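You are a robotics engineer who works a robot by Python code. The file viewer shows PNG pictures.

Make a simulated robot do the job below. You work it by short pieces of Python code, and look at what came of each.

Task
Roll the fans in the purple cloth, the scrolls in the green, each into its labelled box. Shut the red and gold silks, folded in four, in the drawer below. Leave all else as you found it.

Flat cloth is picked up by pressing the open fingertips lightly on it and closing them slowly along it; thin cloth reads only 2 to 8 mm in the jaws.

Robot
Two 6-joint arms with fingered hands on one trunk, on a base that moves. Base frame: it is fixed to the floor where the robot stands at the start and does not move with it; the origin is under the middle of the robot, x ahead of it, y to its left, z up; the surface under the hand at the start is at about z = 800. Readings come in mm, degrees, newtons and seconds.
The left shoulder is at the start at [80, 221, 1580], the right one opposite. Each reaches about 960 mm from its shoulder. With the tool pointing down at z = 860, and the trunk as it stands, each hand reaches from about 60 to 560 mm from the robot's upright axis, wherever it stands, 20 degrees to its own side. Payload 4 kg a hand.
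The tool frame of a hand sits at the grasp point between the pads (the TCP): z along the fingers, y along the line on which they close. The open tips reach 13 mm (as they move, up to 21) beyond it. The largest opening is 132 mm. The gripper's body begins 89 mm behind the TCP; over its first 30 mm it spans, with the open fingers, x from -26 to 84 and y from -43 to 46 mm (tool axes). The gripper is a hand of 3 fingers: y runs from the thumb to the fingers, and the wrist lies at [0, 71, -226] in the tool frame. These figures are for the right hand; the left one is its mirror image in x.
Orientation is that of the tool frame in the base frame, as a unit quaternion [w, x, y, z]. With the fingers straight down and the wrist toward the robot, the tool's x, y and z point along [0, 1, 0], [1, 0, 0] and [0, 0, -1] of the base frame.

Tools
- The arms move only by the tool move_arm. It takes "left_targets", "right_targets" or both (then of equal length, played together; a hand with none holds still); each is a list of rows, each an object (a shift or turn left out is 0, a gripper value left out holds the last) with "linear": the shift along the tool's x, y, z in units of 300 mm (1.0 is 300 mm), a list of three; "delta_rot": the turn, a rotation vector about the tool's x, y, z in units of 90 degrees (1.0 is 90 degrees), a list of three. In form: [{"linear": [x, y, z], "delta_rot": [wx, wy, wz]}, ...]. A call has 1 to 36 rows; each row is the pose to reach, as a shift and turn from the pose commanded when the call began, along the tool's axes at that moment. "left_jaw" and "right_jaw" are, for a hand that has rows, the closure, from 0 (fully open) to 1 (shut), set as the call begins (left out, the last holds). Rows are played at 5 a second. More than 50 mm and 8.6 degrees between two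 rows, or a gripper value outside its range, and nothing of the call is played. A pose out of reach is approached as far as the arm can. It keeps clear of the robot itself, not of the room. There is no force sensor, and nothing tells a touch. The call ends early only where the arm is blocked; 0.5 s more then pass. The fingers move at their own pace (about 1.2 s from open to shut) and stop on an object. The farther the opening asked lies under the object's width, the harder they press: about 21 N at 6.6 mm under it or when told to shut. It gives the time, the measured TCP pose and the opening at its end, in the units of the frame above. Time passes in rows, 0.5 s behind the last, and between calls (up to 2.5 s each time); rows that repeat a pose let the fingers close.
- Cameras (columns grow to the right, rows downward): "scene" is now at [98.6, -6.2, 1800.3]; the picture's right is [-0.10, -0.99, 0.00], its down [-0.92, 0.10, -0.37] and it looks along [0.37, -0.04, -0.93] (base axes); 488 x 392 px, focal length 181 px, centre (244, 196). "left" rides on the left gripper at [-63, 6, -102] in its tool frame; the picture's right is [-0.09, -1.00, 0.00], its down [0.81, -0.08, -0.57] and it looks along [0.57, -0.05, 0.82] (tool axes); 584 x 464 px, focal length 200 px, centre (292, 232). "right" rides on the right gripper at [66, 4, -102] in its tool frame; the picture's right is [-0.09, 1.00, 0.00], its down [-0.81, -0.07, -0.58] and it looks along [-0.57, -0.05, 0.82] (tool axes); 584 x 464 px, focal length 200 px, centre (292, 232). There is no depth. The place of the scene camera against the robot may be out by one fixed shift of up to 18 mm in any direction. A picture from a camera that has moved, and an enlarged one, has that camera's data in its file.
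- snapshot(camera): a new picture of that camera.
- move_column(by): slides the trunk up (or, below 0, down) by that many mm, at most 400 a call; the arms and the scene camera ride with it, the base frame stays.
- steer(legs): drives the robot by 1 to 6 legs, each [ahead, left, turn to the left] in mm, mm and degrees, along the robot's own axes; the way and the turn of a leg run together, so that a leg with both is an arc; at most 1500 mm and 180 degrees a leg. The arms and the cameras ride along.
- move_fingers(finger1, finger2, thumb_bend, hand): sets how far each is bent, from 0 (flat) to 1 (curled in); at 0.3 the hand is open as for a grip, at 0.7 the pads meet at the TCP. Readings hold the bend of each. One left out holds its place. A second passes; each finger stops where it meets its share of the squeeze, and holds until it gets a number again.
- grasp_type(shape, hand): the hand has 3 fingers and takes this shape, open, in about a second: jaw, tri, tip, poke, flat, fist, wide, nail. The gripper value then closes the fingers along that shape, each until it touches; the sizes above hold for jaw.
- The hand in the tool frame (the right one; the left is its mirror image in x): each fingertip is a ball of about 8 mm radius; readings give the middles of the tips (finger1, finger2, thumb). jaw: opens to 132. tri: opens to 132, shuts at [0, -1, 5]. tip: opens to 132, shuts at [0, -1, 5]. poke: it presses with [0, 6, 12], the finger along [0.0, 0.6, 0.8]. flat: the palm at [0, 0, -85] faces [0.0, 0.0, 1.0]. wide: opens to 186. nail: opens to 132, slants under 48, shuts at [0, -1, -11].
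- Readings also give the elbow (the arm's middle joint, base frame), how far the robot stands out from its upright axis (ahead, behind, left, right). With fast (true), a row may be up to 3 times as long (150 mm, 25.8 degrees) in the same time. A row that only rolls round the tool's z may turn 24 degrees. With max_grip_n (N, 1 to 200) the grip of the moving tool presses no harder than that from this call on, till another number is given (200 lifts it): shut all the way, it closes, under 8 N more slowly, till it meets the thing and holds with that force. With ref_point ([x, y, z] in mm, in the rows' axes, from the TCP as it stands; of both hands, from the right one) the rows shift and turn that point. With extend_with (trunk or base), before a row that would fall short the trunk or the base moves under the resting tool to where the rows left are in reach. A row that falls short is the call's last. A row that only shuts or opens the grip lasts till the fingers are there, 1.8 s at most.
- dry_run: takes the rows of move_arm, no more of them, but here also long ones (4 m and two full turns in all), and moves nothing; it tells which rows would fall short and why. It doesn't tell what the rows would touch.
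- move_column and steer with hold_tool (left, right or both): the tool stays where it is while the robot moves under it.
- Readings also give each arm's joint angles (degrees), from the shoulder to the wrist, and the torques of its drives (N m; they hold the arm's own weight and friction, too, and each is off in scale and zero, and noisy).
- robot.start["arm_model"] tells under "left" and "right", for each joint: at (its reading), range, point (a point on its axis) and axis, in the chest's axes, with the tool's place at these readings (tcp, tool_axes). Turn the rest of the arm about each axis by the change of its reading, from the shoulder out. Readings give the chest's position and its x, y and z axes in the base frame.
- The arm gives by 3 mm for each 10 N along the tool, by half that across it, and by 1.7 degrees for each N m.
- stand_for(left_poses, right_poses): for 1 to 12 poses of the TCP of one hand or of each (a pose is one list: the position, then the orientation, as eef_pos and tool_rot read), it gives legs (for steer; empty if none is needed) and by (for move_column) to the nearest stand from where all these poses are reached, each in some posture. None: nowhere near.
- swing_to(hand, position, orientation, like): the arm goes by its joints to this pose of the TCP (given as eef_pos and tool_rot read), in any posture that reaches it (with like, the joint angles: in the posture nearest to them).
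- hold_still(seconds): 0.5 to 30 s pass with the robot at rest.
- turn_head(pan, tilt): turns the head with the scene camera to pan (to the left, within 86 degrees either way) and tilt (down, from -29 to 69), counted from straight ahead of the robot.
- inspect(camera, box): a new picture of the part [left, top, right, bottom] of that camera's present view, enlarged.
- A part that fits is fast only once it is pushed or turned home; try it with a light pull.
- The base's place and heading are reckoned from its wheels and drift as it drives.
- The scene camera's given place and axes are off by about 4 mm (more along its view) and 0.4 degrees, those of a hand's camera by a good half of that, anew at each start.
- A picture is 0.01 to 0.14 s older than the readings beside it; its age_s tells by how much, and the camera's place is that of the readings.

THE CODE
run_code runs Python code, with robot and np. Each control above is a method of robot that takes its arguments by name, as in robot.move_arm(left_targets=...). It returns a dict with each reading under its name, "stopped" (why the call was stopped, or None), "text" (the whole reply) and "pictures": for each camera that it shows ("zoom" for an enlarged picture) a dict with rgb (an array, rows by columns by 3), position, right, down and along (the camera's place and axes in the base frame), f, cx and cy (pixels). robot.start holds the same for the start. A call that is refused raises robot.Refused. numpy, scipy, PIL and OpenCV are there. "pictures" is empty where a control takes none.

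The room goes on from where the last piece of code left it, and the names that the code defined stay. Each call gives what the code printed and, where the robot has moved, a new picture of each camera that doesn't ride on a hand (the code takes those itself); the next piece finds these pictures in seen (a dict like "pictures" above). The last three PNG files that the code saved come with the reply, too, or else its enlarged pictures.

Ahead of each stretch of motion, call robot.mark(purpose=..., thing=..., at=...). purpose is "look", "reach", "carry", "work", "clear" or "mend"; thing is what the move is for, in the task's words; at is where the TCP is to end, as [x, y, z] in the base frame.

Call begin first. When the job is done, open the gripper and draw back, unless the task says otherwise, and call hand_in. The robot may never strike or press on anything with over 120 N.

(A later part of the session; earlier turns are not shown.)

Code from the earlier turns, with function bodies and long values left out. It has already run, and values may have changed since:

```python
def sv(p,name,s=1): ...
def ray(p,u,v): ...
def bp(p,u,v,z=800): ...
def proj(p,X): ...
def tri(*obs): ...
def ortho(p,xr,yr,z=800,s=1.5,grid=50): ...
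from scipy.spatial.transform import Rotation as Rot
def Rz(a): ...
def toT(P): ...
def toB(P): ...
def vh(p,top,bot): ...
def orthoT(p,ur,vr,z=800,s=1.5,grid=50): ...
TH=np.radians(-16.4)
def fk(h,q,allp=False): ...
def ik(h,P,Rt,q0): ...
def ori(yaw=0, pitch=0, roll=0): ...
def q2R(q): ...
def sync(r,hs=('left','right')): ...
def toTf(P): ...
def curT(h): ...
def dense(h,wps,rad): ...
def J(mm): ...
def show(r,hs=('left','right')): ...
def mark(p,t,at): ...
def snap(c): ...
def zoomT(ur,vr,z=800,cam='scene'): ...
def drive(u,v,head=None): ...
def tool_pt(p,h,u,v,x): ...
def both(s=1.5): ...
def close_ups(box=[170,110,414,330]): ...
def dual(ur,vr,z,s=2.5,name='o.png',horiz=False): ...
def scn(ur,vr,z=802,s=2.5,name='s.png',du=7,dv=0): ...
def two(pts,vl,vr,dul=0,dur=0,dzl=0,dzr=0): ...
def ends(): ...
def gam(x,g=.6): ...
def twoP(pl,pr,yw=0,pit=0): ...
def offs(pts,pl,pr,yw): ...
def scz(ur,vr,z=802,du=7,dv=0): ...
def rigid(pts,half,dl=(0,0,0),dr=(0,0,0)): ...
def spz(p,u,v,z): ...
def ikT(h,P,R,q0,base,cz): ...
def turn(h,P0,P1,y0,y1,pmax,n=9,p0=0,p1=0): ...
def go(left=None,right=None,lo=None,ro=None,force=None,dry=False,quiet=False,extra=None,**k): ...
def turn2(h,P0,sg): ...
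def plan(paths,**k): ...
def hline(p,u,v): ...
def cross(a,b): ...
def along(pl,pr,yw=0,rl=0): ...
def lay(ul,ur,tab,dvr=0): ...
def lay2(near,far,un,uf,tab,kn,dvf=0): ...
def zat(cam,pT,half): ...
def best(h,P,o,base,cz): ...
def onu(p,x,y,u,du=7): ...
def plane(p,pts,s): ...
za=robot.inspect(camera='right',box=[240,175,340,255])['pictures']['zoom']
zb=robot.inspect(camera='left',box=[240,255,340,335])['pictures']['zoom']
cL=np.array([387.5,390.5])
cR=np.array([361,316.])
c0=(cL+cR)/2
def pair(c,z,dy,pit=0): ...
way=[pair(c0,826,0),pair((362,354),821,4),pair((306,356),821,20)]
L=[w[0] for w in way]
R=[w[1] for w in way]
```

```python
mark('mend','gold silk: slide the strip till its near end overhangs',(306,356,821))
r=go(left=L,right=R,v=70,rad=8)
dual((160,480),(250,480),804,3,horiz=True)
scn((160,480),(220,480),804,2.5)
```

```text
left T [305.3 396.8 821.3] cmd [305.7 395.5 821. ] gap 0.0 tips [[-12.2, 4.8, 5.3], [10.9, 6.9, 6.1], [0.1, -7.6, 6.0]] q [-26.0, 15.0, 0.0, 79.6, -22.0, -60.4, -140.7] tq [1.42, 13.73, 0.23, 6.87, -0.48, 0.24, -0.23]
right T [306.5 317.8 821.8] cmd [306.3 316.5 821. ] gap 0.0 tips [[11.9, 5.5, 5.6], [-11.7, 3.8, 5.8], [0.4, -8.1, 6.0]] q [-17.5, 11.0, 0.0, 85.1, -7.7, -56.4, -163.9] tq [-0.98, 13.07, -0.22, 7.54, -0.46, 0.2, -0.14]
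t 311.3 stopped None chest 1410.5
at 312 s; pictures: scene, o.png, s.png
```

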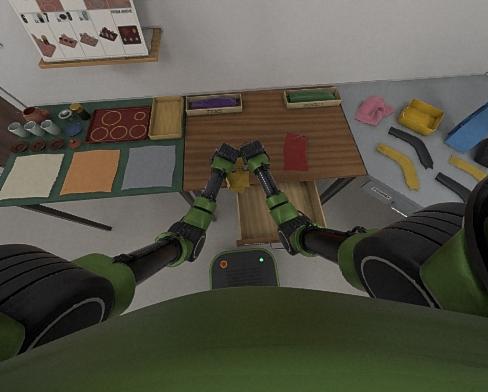

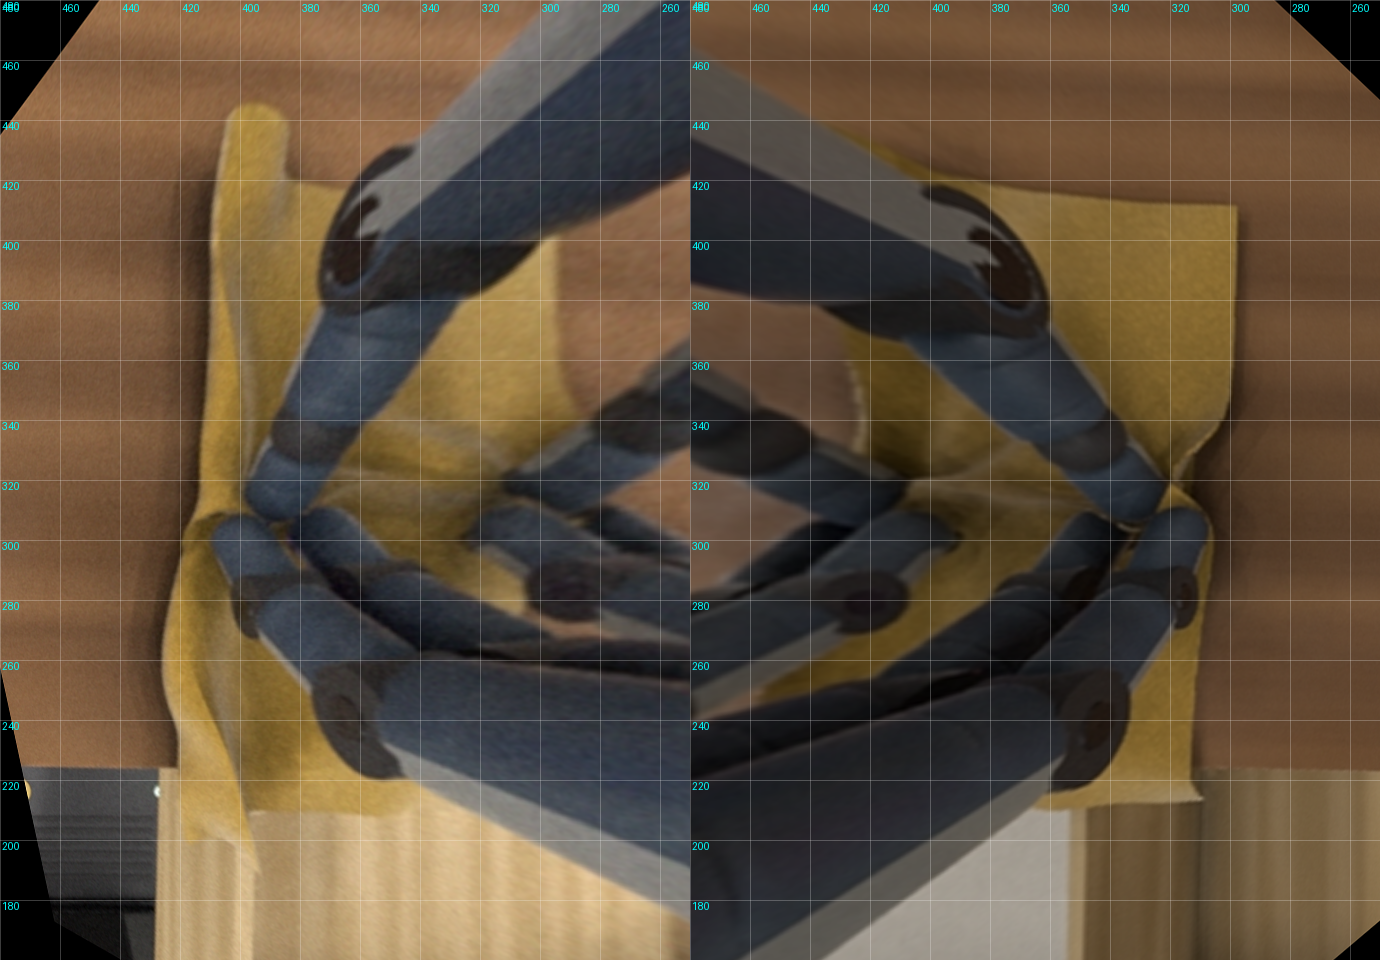

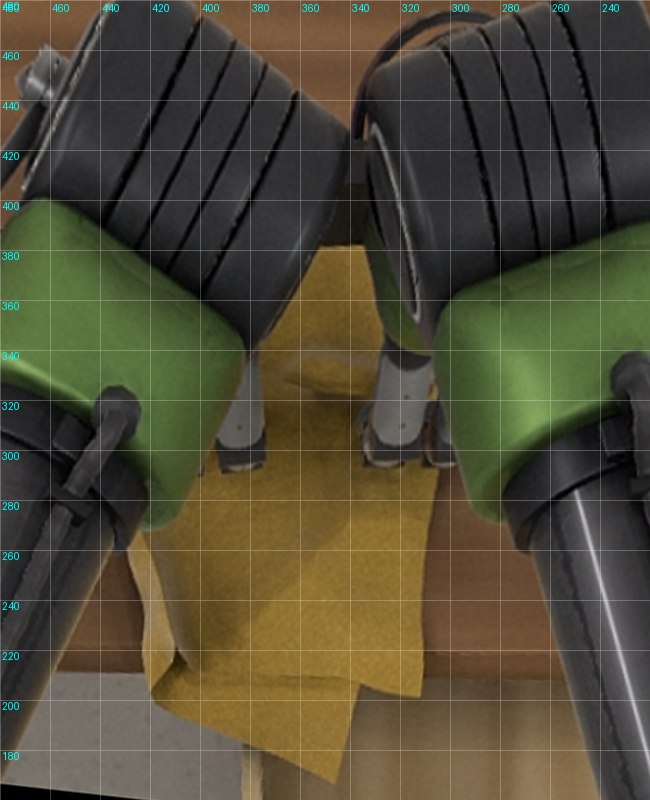

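```python
mark('mend','gold silk: spread the pinch flat',(304,356,815.5))
a,b=pair((305,356),815.3,20)
r=go(left=[a],right=[b],v=50,quiet=True)
a,b=pair((303,356),815.0,20)
r=go(left=[a],right=[b],lo=36,ro=36,force=200,v=10,hold=1)
dual((160,480),(250,480),804,3,horiz=True)
scn((160,480),(220,480),804,2.5)
```

```text
left T [301.8 396.5 815.4] cmd [302.7 395.5 815. ] gap 41.0 tips [[-12.6, 27.1, 4.9], [12.2, 24.5, 5.2], [-0.2, -29.8, 3.1]] q [-26.2, 14.6, 0.0, 79.2, -22.3, -59.8, -140.1] tq [-0.38, 14.43, 0.43, 7.46, -0.08, 0.22, -0.02]
right T [303.1 318.  815.9] cmd [303.3 316.5 815. ] gap 37.2 tips [[12.1, 26.2, 4.8], [-11.8, 26.2, 4.5], [-0.7, -28.7, 4.2]] q [-17.6, 10.6, 0.0, 84.7, -7.9, -55.6, -163.5] tq [-1.46, 13.58, -0.37, 7.59, -0.11, 0.37, -0.01]
t 313.6 stopped None chest 1410.5
at 315 s; pictures: scene, o.png, s.png
```

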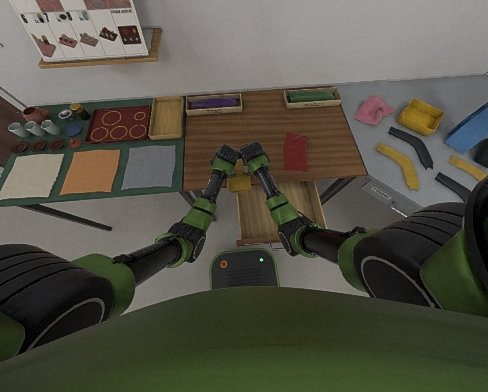

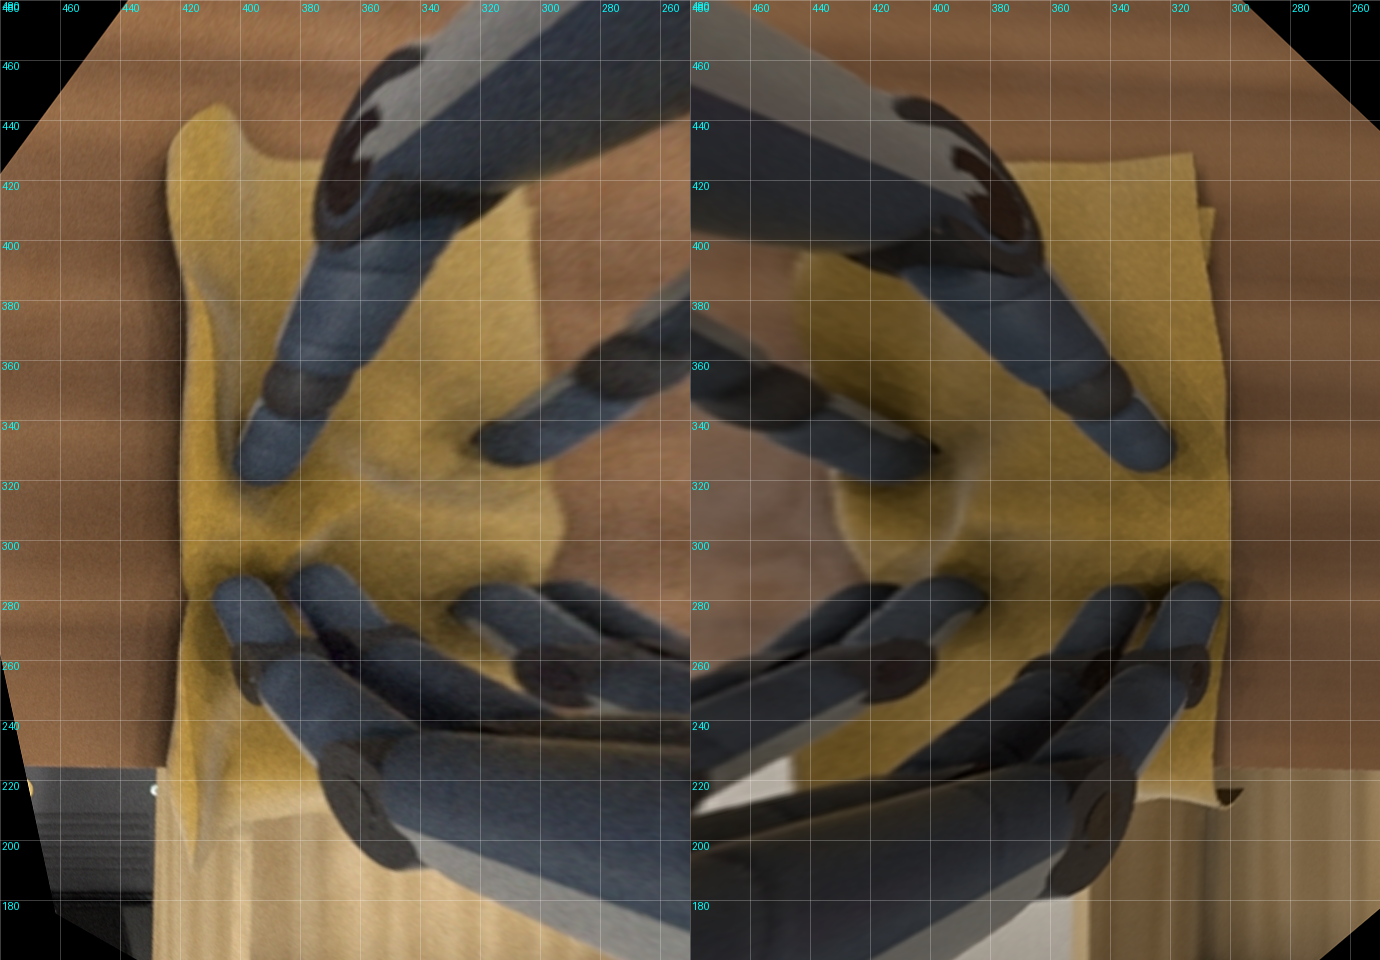

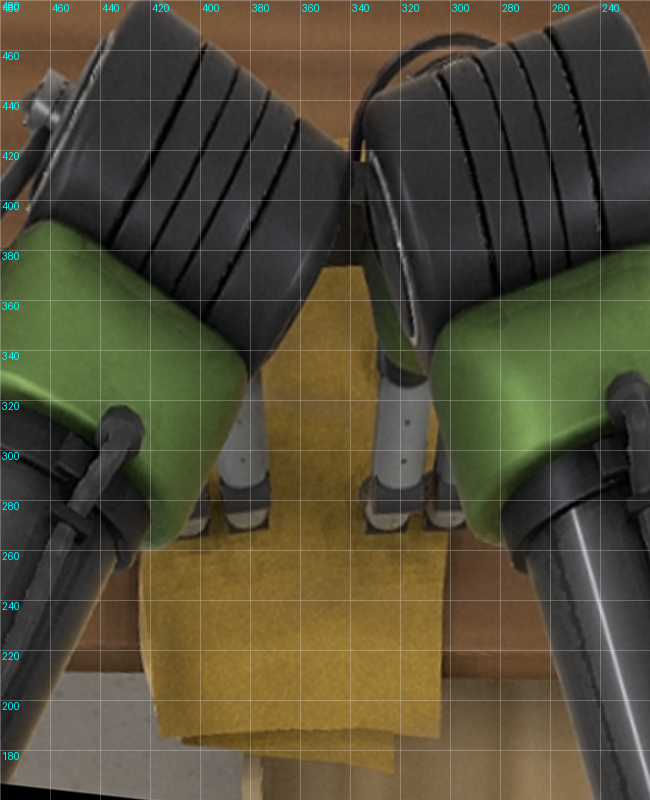

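```python
def pr2(u,z,pit,vl=396,vr=324,rl=2.5,yw=0):
    return ((u,vl,z),ori(-180+yw,pit,-rl)),((u,vr,z),ori(180+yw,pit,rl))
way=[pair((303,356),842,20),pr2(235,850,22,396,320),pr2(175,832,42,396,322),pr2(166,815,50)]
L=[w[0] for w in way];R=[w[1] for w in way]
r=go(left=L,right=R,dry=True,v=130)
for pit in (50,60,70):
    w2=way+[pr2(215,795,pit)]
    r2=go(left=[w[0] for w in w2],right=[w[1] for w in w2],dry=True,v=130)
```

```text
10 rows left hand would fall short: row 9, 10 (row 9: the arm would meet the other arm; short by 7.0 mm and 3.0 degrees; another posture of the arm reaches the last pose; with extend_with the robot looks for a place from which the rows are in reach)
left fingertips at the last pose, as now bent (base frame): [[262.0, 348.0, 792.0], [255.0, 325.0, 792.0], [290.0, 329.0, 833.0]]
right fingertips at the last pose, as now bent (base frame): [[236.0, 258.0, 793.0], [243.0, 281.0, 792.0], [270.0, 258.0, 834.0]]
12 rows left hand would fall short: row 9, 10, 11, 12 (row 9: the arm would meet the other arm; short by 10.0 mm and 5.0 degrees; another posture of the arm reaches the last pose; with extend_with the robot looks for a place from which the rows are in reach)
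left fingertips at the last pose, as now bent (base frame): [[309.0, 334.0, 772.0], [302.0, 311.0, 773.0], [337.0, 315.0, 813.0]]
right fingertips at the last pose, as now bent (base frame): [[283.0, 244.0, 773.0], [290.0, 267.0, 773.0], [317.0, 245.0, 814.0]]
12 rows left hand would fall short: row 9, 10, 11, 12 (row 9: the arm would meet the other arm; short by 10.0 mm and 5.0 degrees; another posture of the arm reaches the last pose; with extend_with the robot looks for a place from which the rows are in reach)
left fingertips at the last pose, as now bent (base frame): [[313.0, 333.0, 771.0], [306.0, 310.0, 771.0], [334.0, 316.0, 817.0]]
right fingertips at the last pose, as now bent (base frame): [[287.0, 243.0, 771.0], [294.0, 266.0, 771.0], [314.0, 245.0, 817.0]]
12 rows left hand would fall short: row 9, 10, 11, 12 (row 9: the arm would meet the other arm; short by 12.0 mm and 7.0 degrees; another posture of the arm reaches the last pose; with extend_with the robot looks for a place from which the rows are in reach)
left fingertips at the last pose, as now bent (base frame): [[317.0, 332.0, 769.0], [310.0, 309.0, 770.0], [330.0, 318.0, 819.0]]
right fingertips at the last pose, as now bent (base frame): [[291.0, 242.0, 770.0], [299.0, 265.0, 770.0], [310.0, 246.0, 820.0]]
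at 315 s; pictures: scene
```

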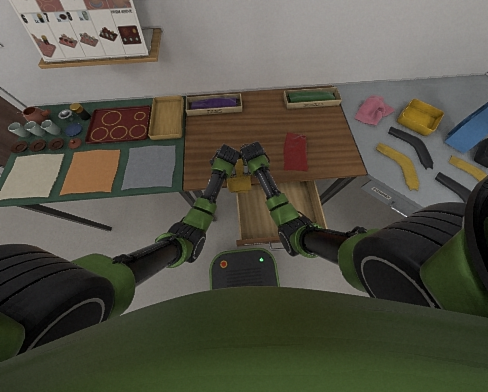

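```python
def oS(h,pit,s,yw=0):
    sg=-1 if h=='left' else 1
    return Rz(np.radians(yw))@Rot.from_euler('y',-pit,degrees=True).as_matrix()@Rot.from_euler('x',sg*s,degrees=True).as_matrix()@ori(180)
def pr3(u,z,pit,s,vl=396,vr=324,yw=0,dzl=0,dul=0):
    return ((u+dul,vl,z+dzl),oS('left',pit,s,yw)),((u,vr,z),oS('right',pit,s,yw))
def LR(way): return dict(left=[w[0] for w in way],right=[w[1] for w in way])
def test(way,**k):
    rows,_=plan(LR(way),**k)
    t=robot.dry_run(left_targets=rows['left'],right_targets=rows['right'])['text']
    t=' | '.join(l[:170] for l in t.split('\n') if 'fingertips' not in l);print(len(rows['left']),t);return 'every row' in t
print(oS('left',50,8).round(2))
for s in (5,7,9):
  for pit in (50,62):
    way=[pair((303,356),842,20),pr3(235,850,22,4,396,320),pr3(175,832,42,s,396,322),pr3(166,815,50,s),pr3(215,795,pit,s)]
    print(s,pit,end=' ');test(way,v=130)
```

```text
[[-0.11 -0.64  0.76]
 [-0.99  0.   -0.14]
 [ 0.09 -0.77 -0.64]]
5 50 12 every row is in reach
5 62 12 every row is in reach
7 50 12 every row is in reach
7 62 12 every row is in reach
9 50 12 every row is in reach
9 62 12 every row is in reach
at 315 s; pictures: scene
```

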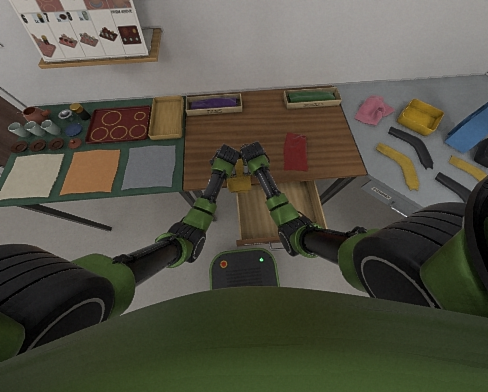

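```python
way=[pair((303,356),842,20),pr3(235,850,22,4,396,320),pr3(175,832,42,5.5,396,322),pr3(164,815,54,5.5)]
if test(way,v=130):
    mark('reach','gold silk: its overhanging near end',(164,324,815))
    r=go(**LR(way),v=130,lo=44,ro=50)
    both(1.8)
    scn((140,480),(220,480),804,2.5)
```

```text
10 every row is in reach
left T [163.  397.3 814.9] cmd [164. 396. 815.] gap 43.2 tips [[-12.5, 29.5, 4.6], [12.2, 29.2, 6.7], [0.0, -31.0, 3.9]] q [-54.3, -17.1, 0.0, 87.4, -110.1, -55.1, -59.1] tq [0.62, 3.35, 0.08, 6.6, -0.81, -0.48, -0.01]
right T [163.7 325.1 815.7] cmd [164. 324. 815.] gap 49.0 tips [[12.4, 33.4, 5.2], [-11.7, 33.3, 6.3], [-0.6, -34.1, 3.7]] q [-44.0, -23.0, 0.0, 91.8, -118.7, -45.9, -51.9] tq [-1.47, 1.94, -0.43, 7.03, -0.59, -0.58, -0.07]
t 317.8 stopped None chest 1410.5
at 318 s; pictures: scene, l.png, r.png, s.png
```

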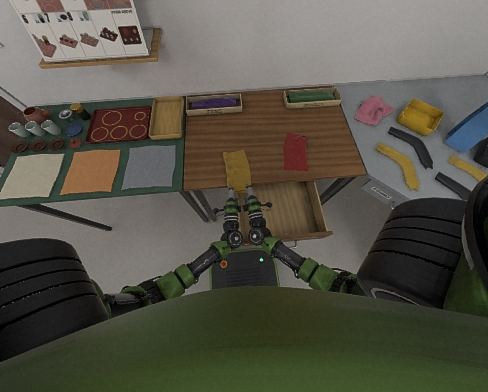

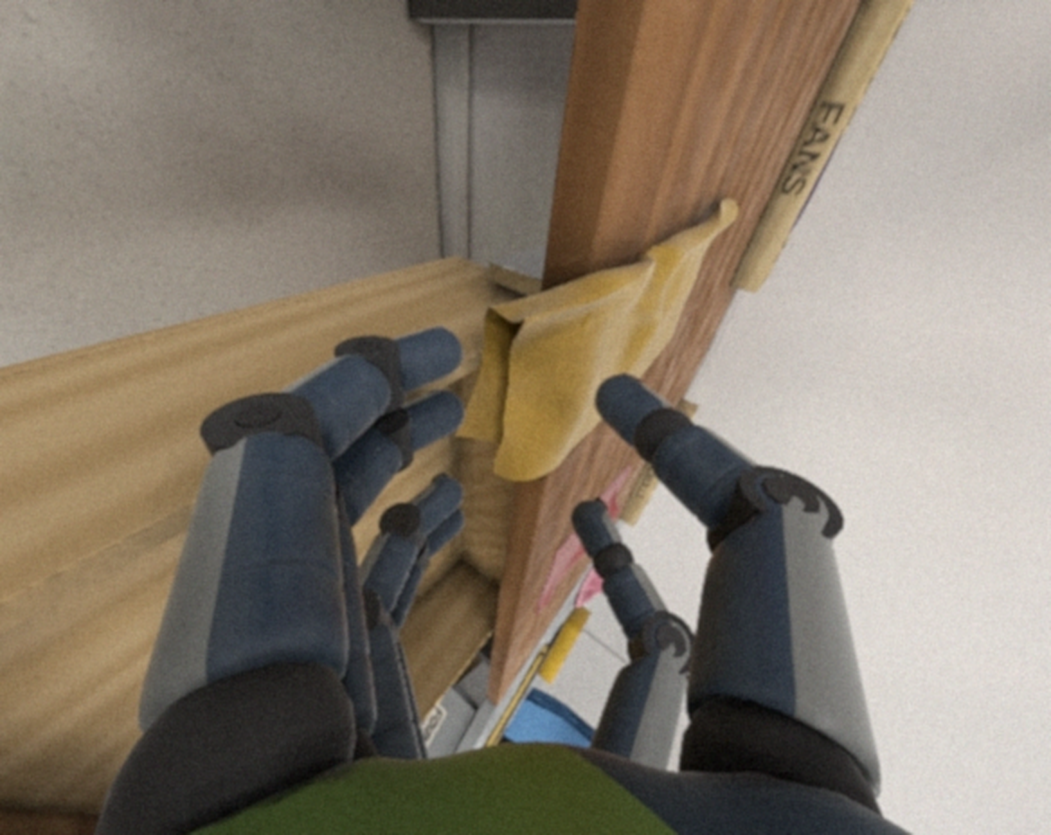

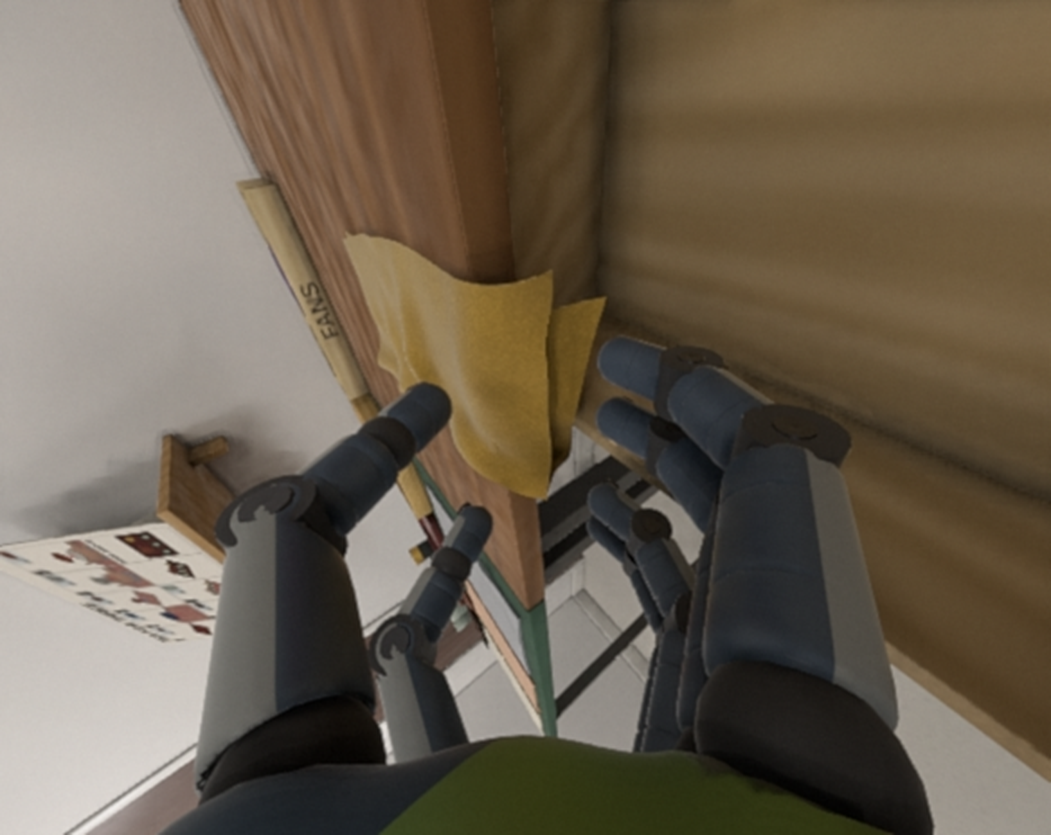

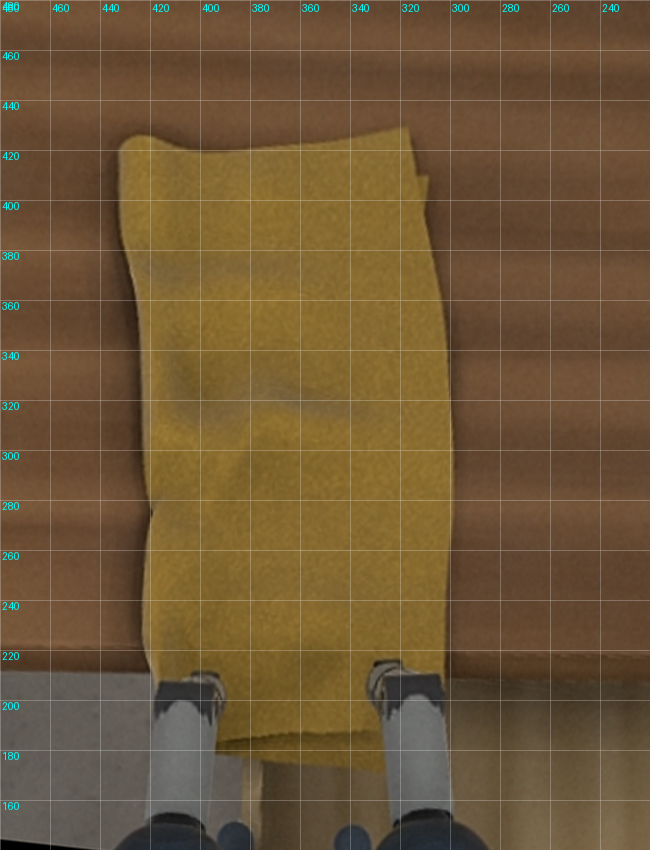

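```python
pl=snap('left');pr=snap('right')
for nm,a_,b_ in (('top free',(494,470),(552,270)),('bot free',(457,435),(606,297)),('top spine',(523,321),(545,498)),('bot spine',(490,306),(566,457))):
    X,e=tri((pl,a_[0]/1.8,a_[1]/1.8),(pr,b_[0]/1.8,b_[1]/1.8));print(nm,toT(X),e)
# table edge from right and left cameras
for nm,p,px in (('R top edge',pr,(455,200)),('R lower edge',pr,(505,200)),('L top edge',pl,(609,200)),('L lower edge',pl,(553,200))):
    print(nm,toT(bp(p,px[0]/1.8,px[1]/1.8,800)) if 'top' in nm else onu(p,px[0]/1.8,px[1]/1.8,223,0))
def onv(p,x,y,v):
    o,d=ray(p,x,y);o=toT(o);d=Rz(-TH)@d;return (o+d*(v-o[1])/d[1]).round(1)
print('left wall top (right cam)',[onv(pr,1000/1.8,722/1.8,v) for v in(378,386)],'floor line',onv(pr,950/1.8,450/1.8,378))
print('left wall top (left cam)',[onv(pl,300/1.8,352/1.8,v) for v in(378,386)])
sv(gam(robot.inspect(camera='left',box=[0,120,330,400])['pictures']['zoom']['rgb']),'a.png',1.6)
```

```text
top free [195.5 300.5 776.4] [0.3, 0.3]
bot free [190.  317.8 751.3] [0.4, 0.4]
top spine [180.8 411.2 798.4] [0.6, 0.6]
bot spine [191.7 405.3 773.8] [0.6, 0.6]
R top edge [219.1 274.6 800. ]
R lower edge [223.  279.  776.3]
L top edge [227.1 445.5 800. ]
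L lower edge [223.  441.9 777.8]
left wall top (right cam) [array([ 34.7, 378. , 769.4]), array([ 31.6, 386. , 763.3])] floor line [ 68.5 378.  666.4]
left wall top (left cam) [array([138.8, 378. , 708.9]), array([133.7, 386. , 722.7])]
at 318 s; pictures: a.png
```

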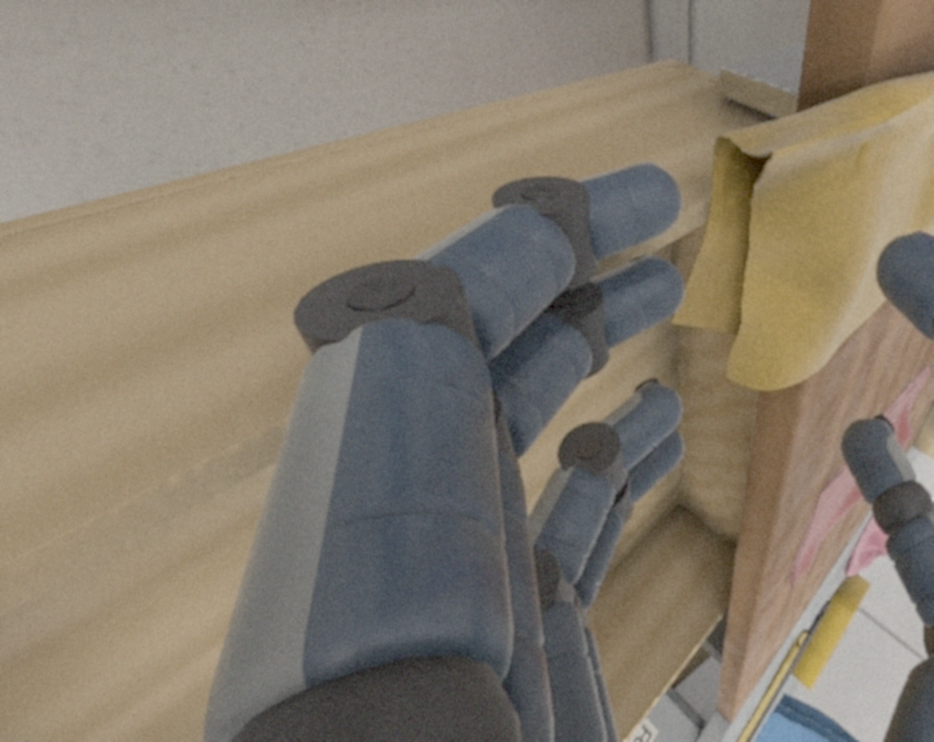

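```python
def one(h,u,v,z,pit,s,yw=0): return ((u,v,z),oS(h,pit,s,yw))
Lh=one('left',164,402,817,54,8)
wayR=[one('right',166,331,795,52,7),one('right',186,333,783,52,7),one('right',229,333,783,52,7),one('right',214,333,804,52,7)]
way=[(Lh,w) for w in wayR]
test(way,v=90,rad=8)
way2=way+[(Lh,one('right',205,333,809,52,7)),(one('left',205,397,809,52,8),one('right',205,333,809,52,7))]
test(way2,v=90,rad=8)
```

```text
8 every row is in reach
11 every row is in reach
at 318 s; pictures: scene
```

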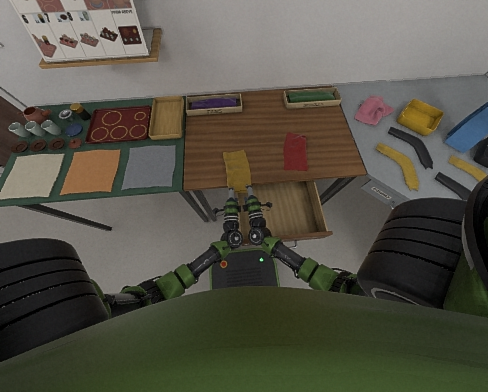

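```python
mark('reach','gold silk: fingers under both hems',(214,333,804))
r=go(**LR(way),v=90,rad=8,ro=76)
both(1.8)
```

```text
left T [163.4 403.2 817.1] cmd [164. 402. 817.] gap 43.2 tips [[-12.5, 29.5, 4.6], [12.2, 29.2, 6.7], [0.0, -31.0, 3.9]] q [-52.0, -18.7, 0.0, 88.8, -113.1, -51.8, -55.4] tq [0.01, 2.79, 0.13, 6.97, -0.58, -0.62, -0.08]
right T [213.8 334.7 804.7] cmd [214. 333. 804.] gap 75.7 tips [[11.8, 45.3, 4.8], [-12.0, 44.4, 6.4], [0.4, -47.6, 4.0]] q [-35.9, -16.7, 0.0, 86.4, -124.3, -37.1, -46.8] tq [-1.99, 3.5, -0.54, 6.7, -0.49, -0.72, -0.02]
t 320.0 stopped None chest 1410.5
at 320 s; pictures: scene, l.png, r.png
```

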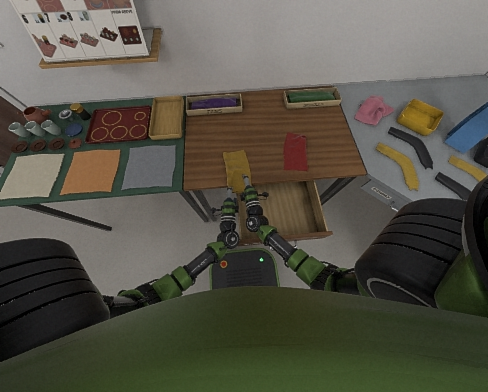

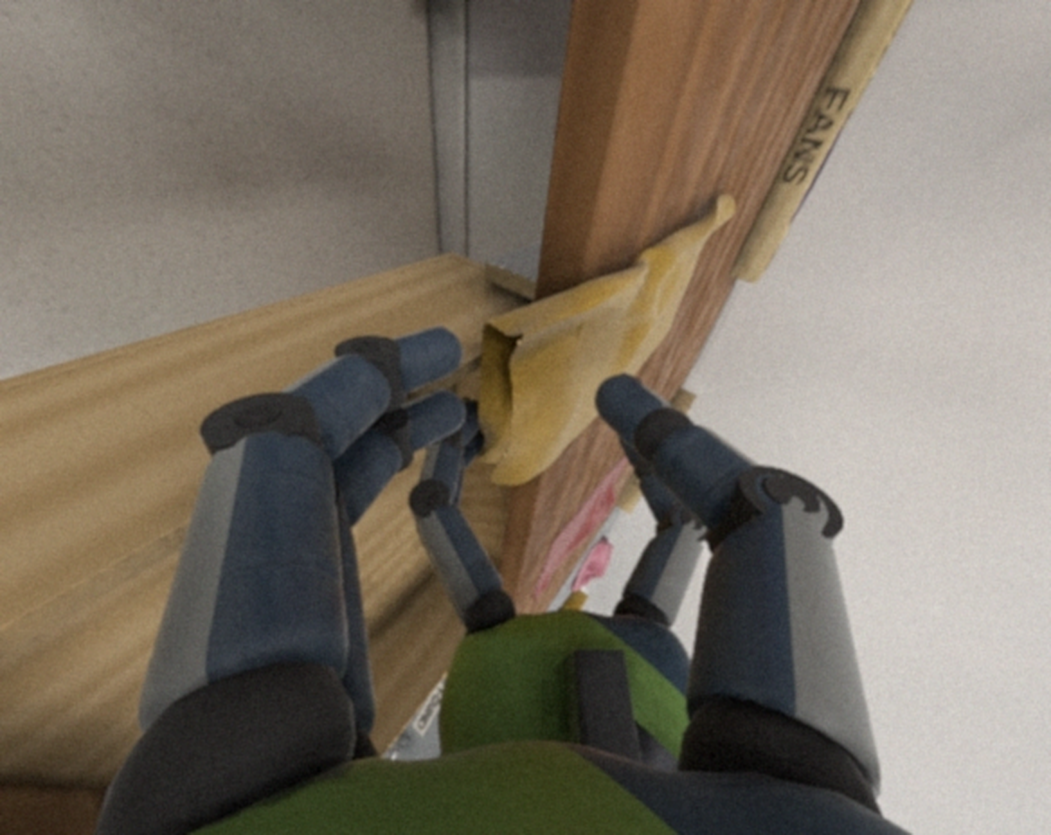

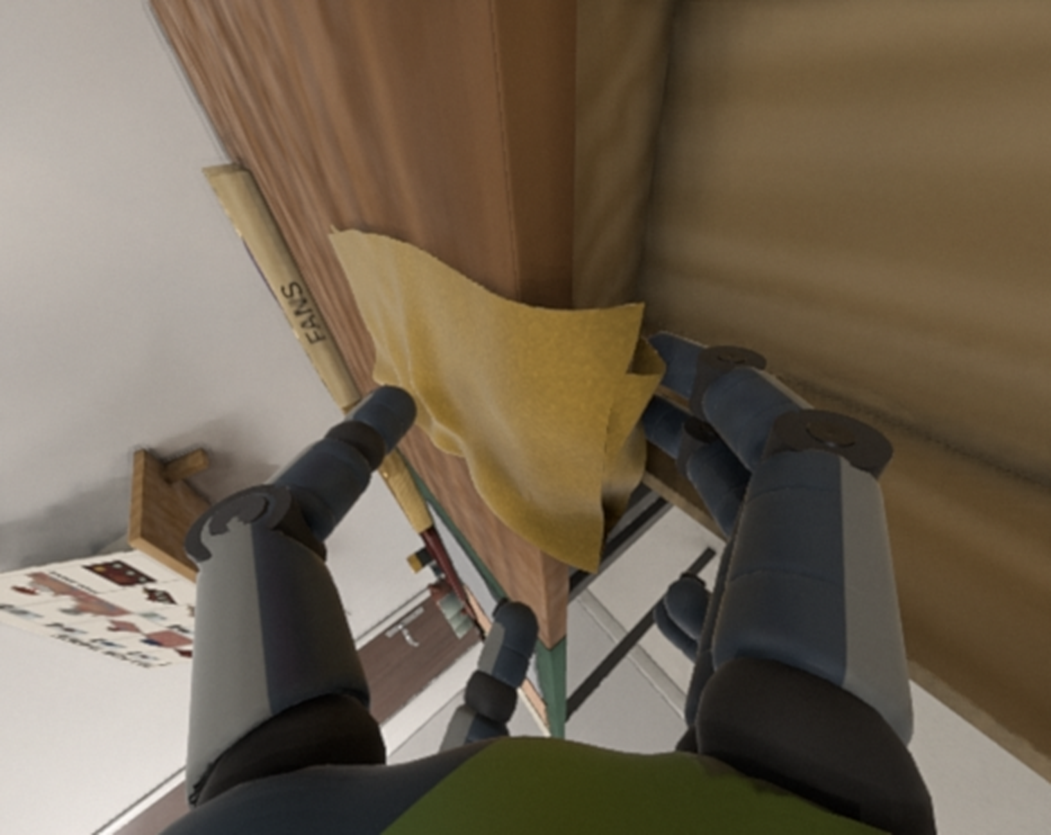

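```python
mark('reach','gold silk: grip both layers at the near end',(206,333,808))
r=go(right=[one('right',206,333,808,52,7)],ro=12,v=25,quiet=True)
za=robot.inspect(camera='right',box=[190,110,410,330])['pictures']['zoom'];sv(gam(za['rgb']),'a.png',1.8)
zb=robot.inspect(camera='left',box=[190,130,400,310])['pictures']['zoom'];sv(gam(zb['rgb']),'b.png',1.8)
show(r)
```

```text
left T [163.3 403.2 817.2] cmd [164. 402. 817.] gap 43.2 tips [[-12.5, 29.5, 4.6], [12.2, 29.2, 6.7], [0.0, -31.0, 3.9]] q [-52.0, -18.7, 0.0, 88.8, -113.1, -51.8, -55.4] tq [-0.11, 2.64, 0.51, 6.73, -0.63, -0.61, -0.06]
right T [206.3 334.7 808.9] cmd [206. 333. 808.] gap 19.4 tips [[11.0, 17.4, 4.6], [-12.4, 16.6, 5.0], [0.0, -18.6, 3.4]] q [-36.9, -17.8, 0.0, 88.0, -122.7, -37.7, -48.3] tq [-1.54, 3.18, -0.49, 6.95, -0.57, -0.61, -0.04]
t 321.1 stopped None chest 1410.5
at 322 s; pictures: scene, a.png, b.png
```

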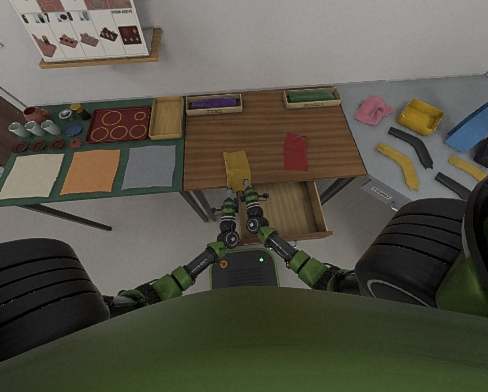

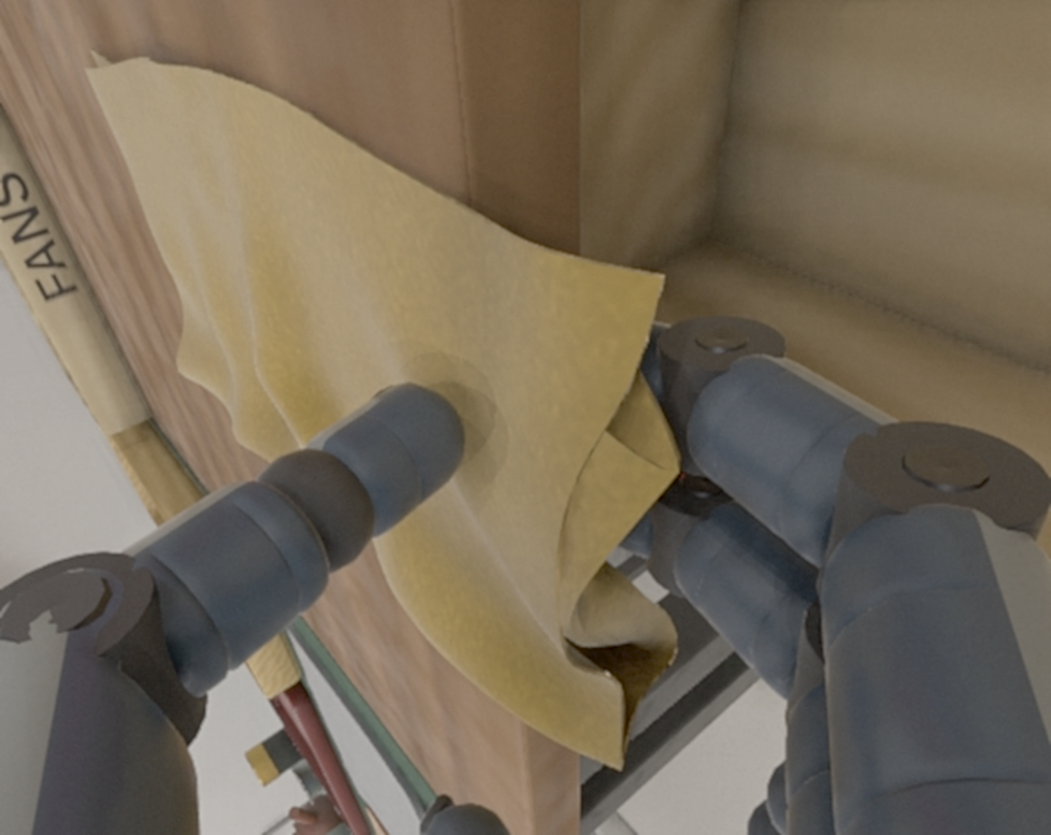

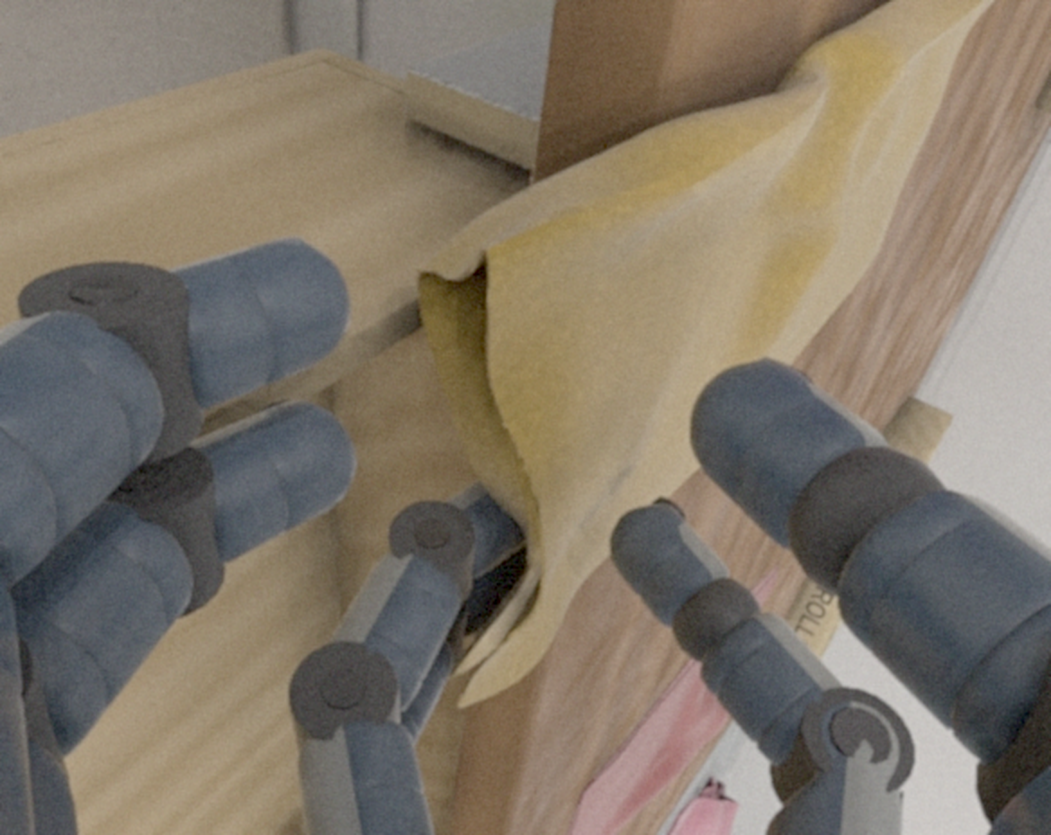

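```python
r=go(right=[one('right',208,333,809.5,52,7)],ro=0,force=7,v=25,hold=3)
pl=snap('left');pr=snap('right')
za=robot.inspect(camera='right',box=[190,130,410,350])['pictures']['zoom'];sv(gam(za['rgb']),'a.png',1.8)
zb=robot.inspect(camera='left',box=[190,130,400,310])['pictures']['zoom'];sv(gam(zb['rgb']),'b.png',1.8)
```

```text
right T [207.9 334.5 810.3] cmd [208.  333.  809.5] gap 0.0 tips [[11.9, 4.6, 6.9], [-11.5, 6.1, 5.5], [-0.5, -7.1, 5.2]] q [-36.7, -17.7, 0.0, 88.2, -122.7, -37.3, -48.5] tq [-1.63, 3.59, -0.47, 6.79, -0.55, -0.61, -0.03]
t 323.3 stopped None chest 1410.5
at 323 s; pictures: scene, a.png, b.png
```

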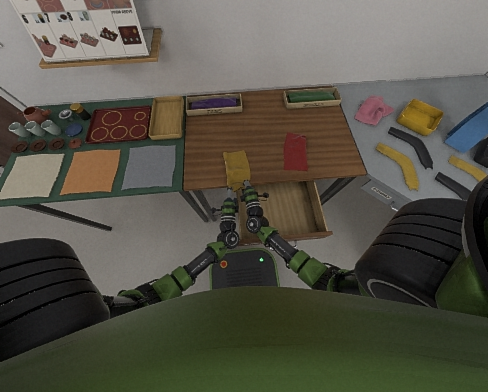

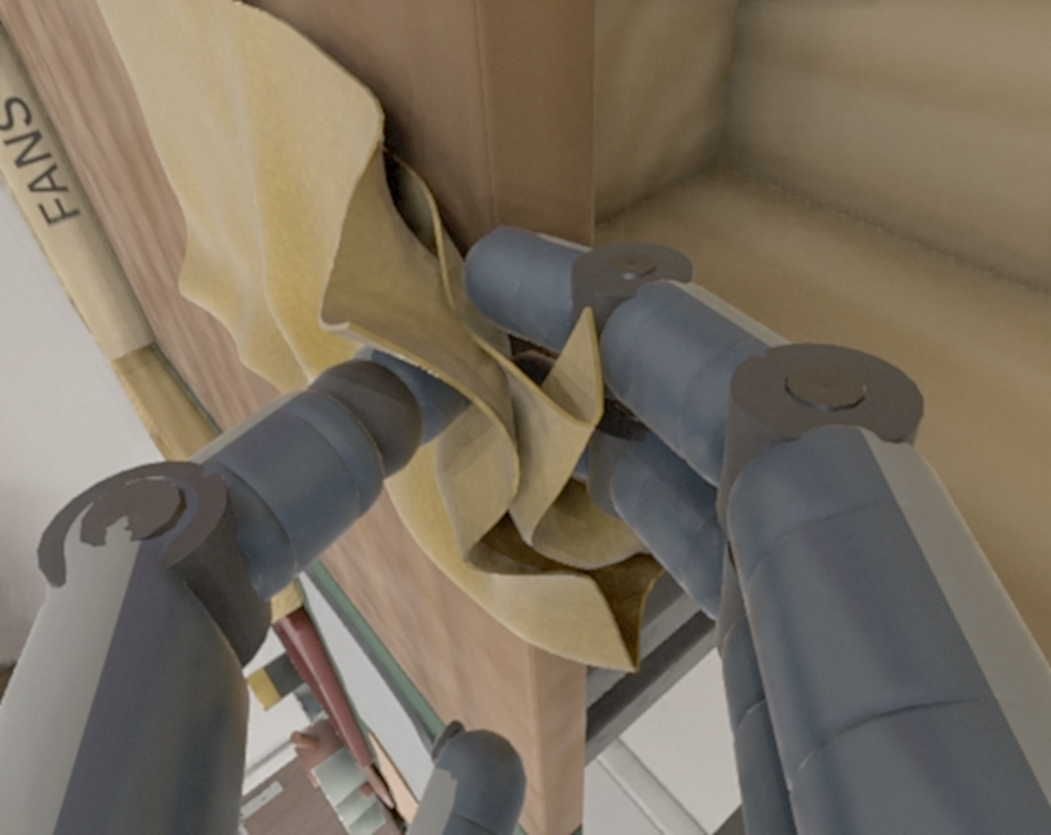

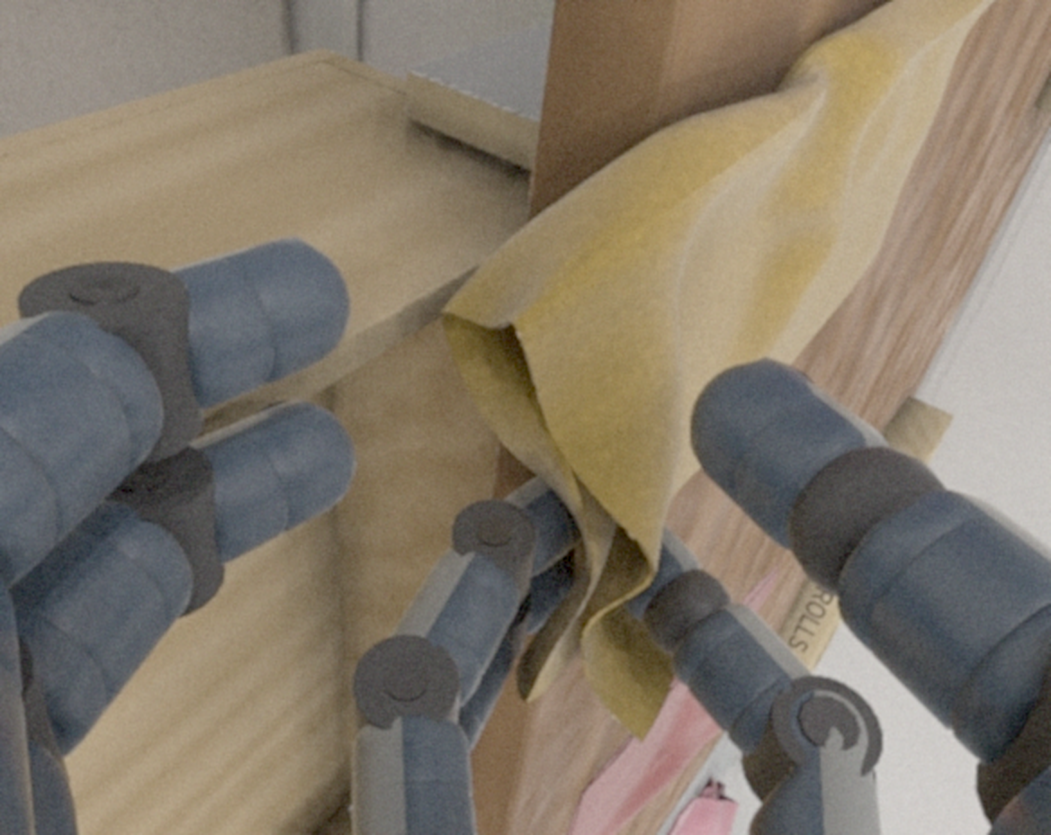

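```python
for nm,a_,b_ in (('bot spine',(443,313),(665,570)),('top spine',(515,325),(637,670))):
    X,e=tri((zb,a_[0]/1.8,a_[1]/1.8),(za,b_[0]/1.8,b_[1]/1.8));print(nm,toT(X),e)
for v in (375,385,395): print(v,onv(zb,490/1.8,430/1.8,v),onv(za,600/1.8,566/1.8,v))
# wall top from two cameras
n0,o0=plane(zb,[(210,425),(470,272)],1.8)
print(n0,o0,[ (v,round(float(o0[2]-(n0[0]*(190-o0[0])+n0[1]*(v-o0[1]))/n0[2]),1)) for v in (378,386)])
```

```text
bot spine [186.6 393.3 787.6] [1.3, 1.3]
top spine [179.3 402.6 804.8] [0.1, 0.1]
375 [185.3 375.  798.5] [187.8 375.  806.5]
385 [175.5 385.  805. ] [192.7 385.  801.7]
395 [165.7 395.  811.5] [197.6 395.  796.9]
[-0.00753475 -0.70610372  0.70806834] [ 83.7 478.9 866.2] [(378, 766.7), (386, 774.7)]
at 323 s; pictures: none, as the robot has not moved
```

```python
way=[(one('left',170,398,812,53,9),one('right',206,333,819,52,7)),(one('left',185,395,811,52,9.5),one('right',205,333,822,52,7)),(one('left',213,394,811,52,9.5),one('right',205,333,822,52,7))]
ok=test(way,v=70,rad=8)
ok2=test(way+[(one('left',205,394,822,52,9.5),one('right',205,333,822,52,7))],v=70,rad=8)
if ok and ok2:
    mark('reach','gold silk: left fingers under the hem',(213,394,811))
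    r=go(**LR(way),v=70,rad=8)
    za=robot.inspect(camera='right',box=[190,130,410,350])['pictures']['zoom'];sv(gam(za['rgb']),'a.png',1.8)
    zb=robot.inspect(camera='left',box=[190,130,400,310])['pictures']['zoom'];sv(gam(zb['rgb']),'b.png',1.8)
```

```text
5 every row is in reach
6 every row is in reach
left T [212.5 395.6 811.2] cmd [213. 394. 811.] gap 43.2 tips [[-12.5, 29.5, 4.6], [12.2, 29.2, 6.7], [0.0, -31.0, 3.9]] q [-43.0, -13.6, 0.0, 85.1, -116.6, -41.4, -52.4] tq [-0.28, 4.01, 0.19, 7.36, -0.43, -0.62, -0.09]
right T [204.4 334.5 822.9] cmd [205. 333. 822.] gap 0.0 tips [[11.9, 4.6, 6.9], [-12.2, 4.5, 5.8], [-0.5, -7.1, 5.2]] q [-37.2, -18.9, 0.0, 91.5, -119.9, -36.7, -51.8] tq [-1.53, 3.51, -0.47, 6.83, -0.58, -0.59, -0.01]
t 325.1 stopped None chest 1410.5
at 325 s; pictures: scene, a.png, b.png
```

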